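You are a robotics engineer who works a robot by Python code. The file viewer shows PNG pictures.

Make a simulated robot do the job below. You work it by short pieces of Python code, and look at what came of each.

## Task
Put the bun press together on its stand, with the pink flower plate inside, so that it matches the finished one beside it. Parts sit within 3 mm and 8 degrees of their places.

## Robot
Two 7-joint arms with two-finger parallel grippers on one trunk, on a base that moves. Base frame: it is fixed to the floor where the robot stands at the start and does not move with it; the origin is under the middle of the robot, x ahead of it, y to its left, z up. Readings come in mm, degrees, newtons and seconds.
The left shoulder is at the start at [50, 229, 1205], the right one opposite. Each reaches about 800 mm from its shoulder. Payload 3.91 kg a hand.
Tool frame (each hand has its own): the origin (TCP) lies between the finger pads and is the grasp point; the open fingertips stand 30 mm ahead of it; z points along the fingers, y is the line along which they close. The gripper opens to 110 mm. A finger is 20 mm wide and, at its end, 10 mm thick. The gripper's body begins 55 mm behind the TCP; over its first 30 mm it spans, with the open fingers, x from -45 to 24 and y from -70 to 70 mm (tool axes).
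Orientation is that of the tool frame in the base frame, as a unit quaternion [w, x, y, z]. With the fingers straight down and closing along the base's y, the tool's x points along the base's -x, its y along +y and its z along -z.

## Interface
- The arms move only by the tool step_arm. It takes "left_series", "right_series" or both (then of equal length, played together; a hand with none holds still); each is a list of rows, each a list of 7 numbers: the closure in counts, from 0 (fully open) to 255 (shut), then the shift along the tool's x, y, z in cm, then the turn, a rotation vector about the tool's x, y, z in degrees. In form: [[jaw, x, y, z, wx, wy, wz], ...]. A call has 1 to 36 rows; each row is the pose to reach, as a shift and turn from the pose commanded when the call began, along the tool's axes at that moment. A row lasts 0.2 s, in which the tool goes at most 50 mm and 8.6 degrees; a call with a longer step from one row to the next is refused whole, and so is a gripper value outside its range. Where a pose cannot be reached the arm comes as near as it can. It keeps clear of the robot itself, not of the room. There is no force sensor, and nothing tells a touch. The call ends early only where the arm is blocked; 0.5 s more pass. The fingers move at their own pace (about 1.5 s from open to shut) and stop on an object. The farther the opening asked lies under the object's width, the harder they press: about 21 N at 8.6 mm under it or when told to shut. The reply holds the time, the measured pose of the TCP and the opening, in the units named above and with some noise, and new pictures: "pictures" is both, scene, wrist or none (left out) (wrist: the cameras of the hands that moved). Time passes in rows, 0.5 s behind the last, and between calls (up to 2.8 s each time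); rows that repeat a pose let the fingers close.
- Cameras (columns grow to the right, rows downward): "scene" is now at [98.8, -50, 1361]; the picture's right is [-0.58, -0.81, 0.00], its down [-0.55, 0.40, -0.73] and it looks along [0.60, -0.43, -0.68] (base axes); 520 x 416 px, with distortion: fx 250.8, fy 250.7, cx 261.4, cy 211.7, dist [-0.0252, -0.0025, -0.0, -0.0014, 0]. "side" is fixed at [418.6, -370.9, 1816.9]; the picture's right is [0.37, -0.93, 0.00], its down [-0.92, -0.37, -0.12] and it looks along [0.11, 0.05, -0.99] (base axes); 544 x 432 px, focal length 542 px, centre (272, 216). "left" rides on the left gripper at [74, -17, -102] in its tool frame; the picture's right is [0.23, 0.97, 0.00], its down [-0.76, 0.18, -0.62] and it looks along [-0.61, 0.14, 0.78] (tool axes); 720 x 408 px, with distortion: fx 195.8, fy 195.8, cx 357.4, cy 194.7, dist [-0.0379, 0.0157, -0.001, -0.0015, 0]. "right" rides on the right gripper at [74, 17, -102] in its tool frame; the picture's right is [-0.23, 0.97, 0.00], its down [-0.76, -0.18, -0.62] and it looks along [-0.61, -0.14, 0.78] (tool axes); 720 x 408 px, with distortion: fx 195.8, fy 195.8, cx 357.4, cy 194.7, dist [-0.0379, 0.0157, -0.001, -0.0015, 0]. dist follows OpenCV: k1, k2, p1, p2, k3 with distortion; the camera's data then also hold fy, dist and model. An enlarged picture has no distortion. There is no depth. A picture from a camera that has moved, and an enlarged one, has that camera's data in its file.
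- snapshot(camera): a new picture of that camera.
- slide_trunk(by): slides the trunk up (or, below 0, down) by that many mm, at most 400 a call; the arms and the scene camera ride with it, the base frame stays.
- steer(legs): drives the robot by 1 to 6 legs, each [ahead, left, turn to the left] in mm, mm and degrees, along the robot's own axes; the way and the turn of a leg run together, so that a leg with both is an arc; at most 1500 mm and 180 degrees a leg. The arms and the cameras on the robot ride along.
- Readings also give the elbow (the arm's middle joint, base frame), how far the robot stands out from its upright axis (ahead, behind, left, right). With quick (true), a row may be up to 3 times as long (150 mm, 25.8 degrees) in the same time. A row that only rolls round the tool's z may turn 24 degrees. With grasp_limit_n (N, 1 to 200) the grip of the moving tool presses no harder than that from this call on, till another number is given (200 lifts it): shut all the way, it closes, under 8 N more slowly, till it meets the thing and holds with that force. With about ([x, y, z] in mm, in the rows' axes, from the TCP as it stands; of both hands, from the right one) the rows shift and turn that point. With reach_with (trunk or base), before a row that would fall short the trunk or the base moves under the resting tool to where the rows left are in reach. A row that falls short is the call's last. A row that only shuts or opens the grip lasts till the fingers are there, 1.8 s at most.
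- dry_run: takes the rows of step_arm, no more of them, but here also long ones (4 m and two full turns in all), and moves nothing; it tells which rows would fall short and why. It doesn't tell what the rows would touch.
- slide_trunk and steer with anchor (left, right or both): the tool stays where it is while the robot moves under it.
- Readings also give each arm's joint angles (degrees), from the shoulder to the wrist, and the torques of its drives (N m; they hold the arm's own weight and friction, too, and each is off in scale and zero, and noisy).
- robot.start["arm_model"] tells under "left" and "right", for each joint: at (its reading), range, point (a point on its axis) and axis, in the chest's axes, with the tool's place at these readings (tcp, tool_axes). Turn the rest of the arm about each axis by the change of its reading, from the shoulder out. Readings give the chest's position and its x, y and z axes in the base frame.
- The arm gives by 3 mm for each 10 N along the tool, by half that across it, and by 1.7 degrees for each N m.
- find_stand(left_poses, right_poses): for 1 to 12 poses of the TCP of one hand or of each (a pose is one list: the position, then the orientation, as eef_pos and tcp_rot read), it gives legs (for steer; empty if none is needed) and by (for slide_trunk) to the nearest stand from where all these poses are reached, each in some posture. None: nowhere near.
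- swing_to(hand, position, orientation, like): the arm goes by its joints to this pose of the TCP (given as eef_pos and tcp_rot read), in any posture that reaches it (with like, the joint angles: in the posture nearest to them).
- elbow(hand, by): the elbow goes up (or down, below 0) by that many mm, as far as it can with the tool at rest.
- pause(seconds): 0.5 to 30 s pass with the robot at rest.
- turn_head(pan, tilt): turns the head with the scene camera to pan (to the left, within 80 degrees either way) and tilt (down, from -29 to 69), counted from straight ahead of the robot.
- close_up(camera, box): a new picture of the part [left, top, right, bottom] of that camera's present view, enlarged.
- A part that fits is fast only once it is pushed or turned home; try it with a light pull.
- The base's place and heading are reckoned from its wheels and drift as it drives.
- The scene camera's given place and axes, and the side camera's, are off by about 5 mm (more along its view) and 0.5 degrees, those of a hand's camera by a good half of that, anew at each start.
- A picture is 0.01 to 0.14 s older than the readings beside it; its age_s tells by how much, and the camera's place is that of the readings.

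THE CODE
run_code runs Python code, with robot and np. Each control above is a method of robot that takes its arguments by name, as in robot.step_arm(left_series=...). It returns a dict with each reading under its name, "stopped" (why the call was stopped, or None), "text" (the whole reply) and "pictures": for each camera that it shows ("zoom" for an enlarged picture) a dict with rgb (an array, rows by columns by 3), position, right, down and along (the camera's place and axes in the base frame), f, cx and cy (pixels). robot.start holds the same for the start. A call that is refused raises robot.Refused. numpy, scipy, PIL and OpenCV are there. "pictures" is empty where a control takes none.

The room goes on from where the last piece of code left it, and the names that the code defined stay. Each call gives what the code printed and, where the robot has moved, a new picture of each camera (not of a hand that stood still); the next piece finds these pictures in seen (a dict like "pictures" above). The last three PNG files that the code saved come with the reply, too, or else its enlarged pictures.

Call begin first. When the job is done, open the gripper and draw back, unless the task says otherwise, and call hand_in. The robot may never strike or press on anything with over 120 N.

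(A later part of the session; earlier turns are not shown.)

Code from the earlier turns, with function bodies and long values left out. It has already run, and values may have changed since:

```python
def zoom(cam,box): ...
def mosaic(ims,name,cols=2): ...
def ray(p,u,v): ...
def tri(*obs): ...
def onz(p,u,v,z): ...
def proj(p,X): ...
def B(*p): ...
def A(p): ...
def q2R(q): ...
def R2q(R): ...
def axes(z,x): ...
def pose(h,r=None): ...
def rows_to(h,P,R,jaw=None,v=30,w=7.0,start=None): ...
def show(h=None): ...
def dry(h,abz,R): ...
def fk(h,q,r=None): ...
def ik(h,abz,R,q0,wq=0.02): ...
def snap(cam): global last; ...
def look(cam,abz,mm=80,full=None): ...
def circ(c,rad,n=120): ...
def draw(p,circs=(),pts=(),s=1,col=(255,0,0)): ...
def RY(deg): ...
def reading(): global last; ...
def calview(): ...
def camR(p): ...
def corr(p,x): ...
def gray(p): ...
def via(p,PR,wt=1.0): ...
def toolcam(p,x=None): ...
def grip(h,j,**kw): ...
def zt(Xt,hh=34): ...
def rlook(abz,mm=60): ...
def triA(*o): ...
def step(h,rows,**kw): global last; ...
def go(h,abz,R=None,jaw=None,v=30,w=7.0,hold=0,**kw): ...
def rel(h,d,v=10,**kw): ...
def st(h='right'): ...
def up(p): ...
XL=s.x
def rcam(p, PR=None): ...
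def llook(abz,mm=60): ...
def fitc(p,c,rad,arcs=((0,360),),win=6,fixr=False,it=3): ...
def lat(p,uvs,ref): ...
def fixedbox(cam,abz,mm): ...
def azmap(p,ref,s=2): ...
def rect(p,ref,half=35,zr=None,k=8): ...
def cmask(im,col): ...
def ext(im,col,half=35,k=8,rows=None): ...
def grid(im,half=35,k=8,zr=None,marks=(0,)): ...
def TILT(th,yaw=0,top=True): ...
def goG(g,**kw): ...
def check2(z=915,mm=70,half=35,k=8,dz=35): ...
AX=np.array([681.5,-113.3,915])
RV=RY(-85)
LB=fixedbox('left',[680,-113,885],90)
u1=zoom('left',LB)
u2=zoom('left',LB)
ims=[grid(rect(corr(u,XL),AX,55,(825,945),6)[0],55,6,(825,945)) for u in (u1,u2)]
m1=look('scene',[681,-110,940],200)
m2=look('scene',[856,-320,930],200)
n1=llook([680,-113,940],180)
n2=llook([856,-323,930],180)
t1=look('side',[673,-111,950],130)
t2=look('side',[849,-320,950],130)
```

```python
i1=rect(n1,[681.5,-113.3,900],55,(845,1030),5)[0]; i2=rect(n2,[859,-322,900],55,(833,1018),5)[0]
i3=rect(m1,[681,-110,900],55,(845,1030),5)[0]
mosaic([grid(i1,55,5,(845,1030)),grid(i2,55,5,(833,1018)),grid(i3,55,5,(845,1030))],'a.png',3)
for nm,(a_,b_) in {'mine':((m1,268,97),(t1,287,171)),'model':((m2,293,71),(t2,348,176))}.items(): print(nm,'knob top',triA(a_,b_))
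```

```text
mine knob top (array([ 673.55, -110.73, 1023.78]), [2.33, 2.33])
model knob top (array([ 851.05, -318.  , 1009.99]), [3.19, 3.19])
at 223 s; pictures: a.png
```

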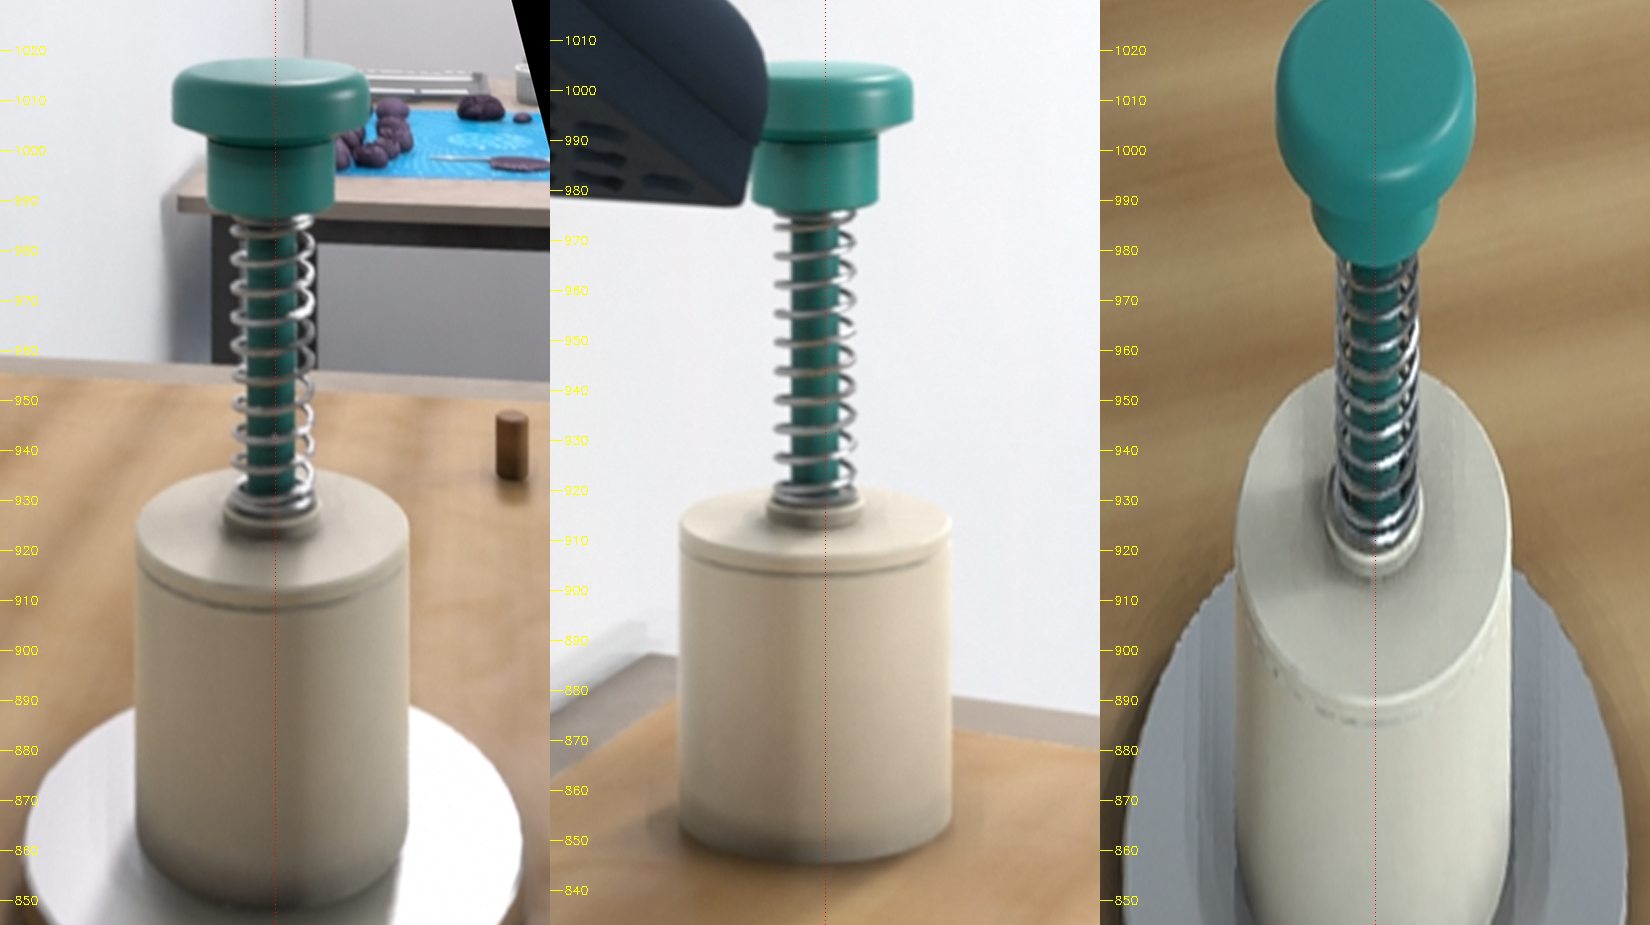

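Request:
hand_in()

```text
Handed in.
```

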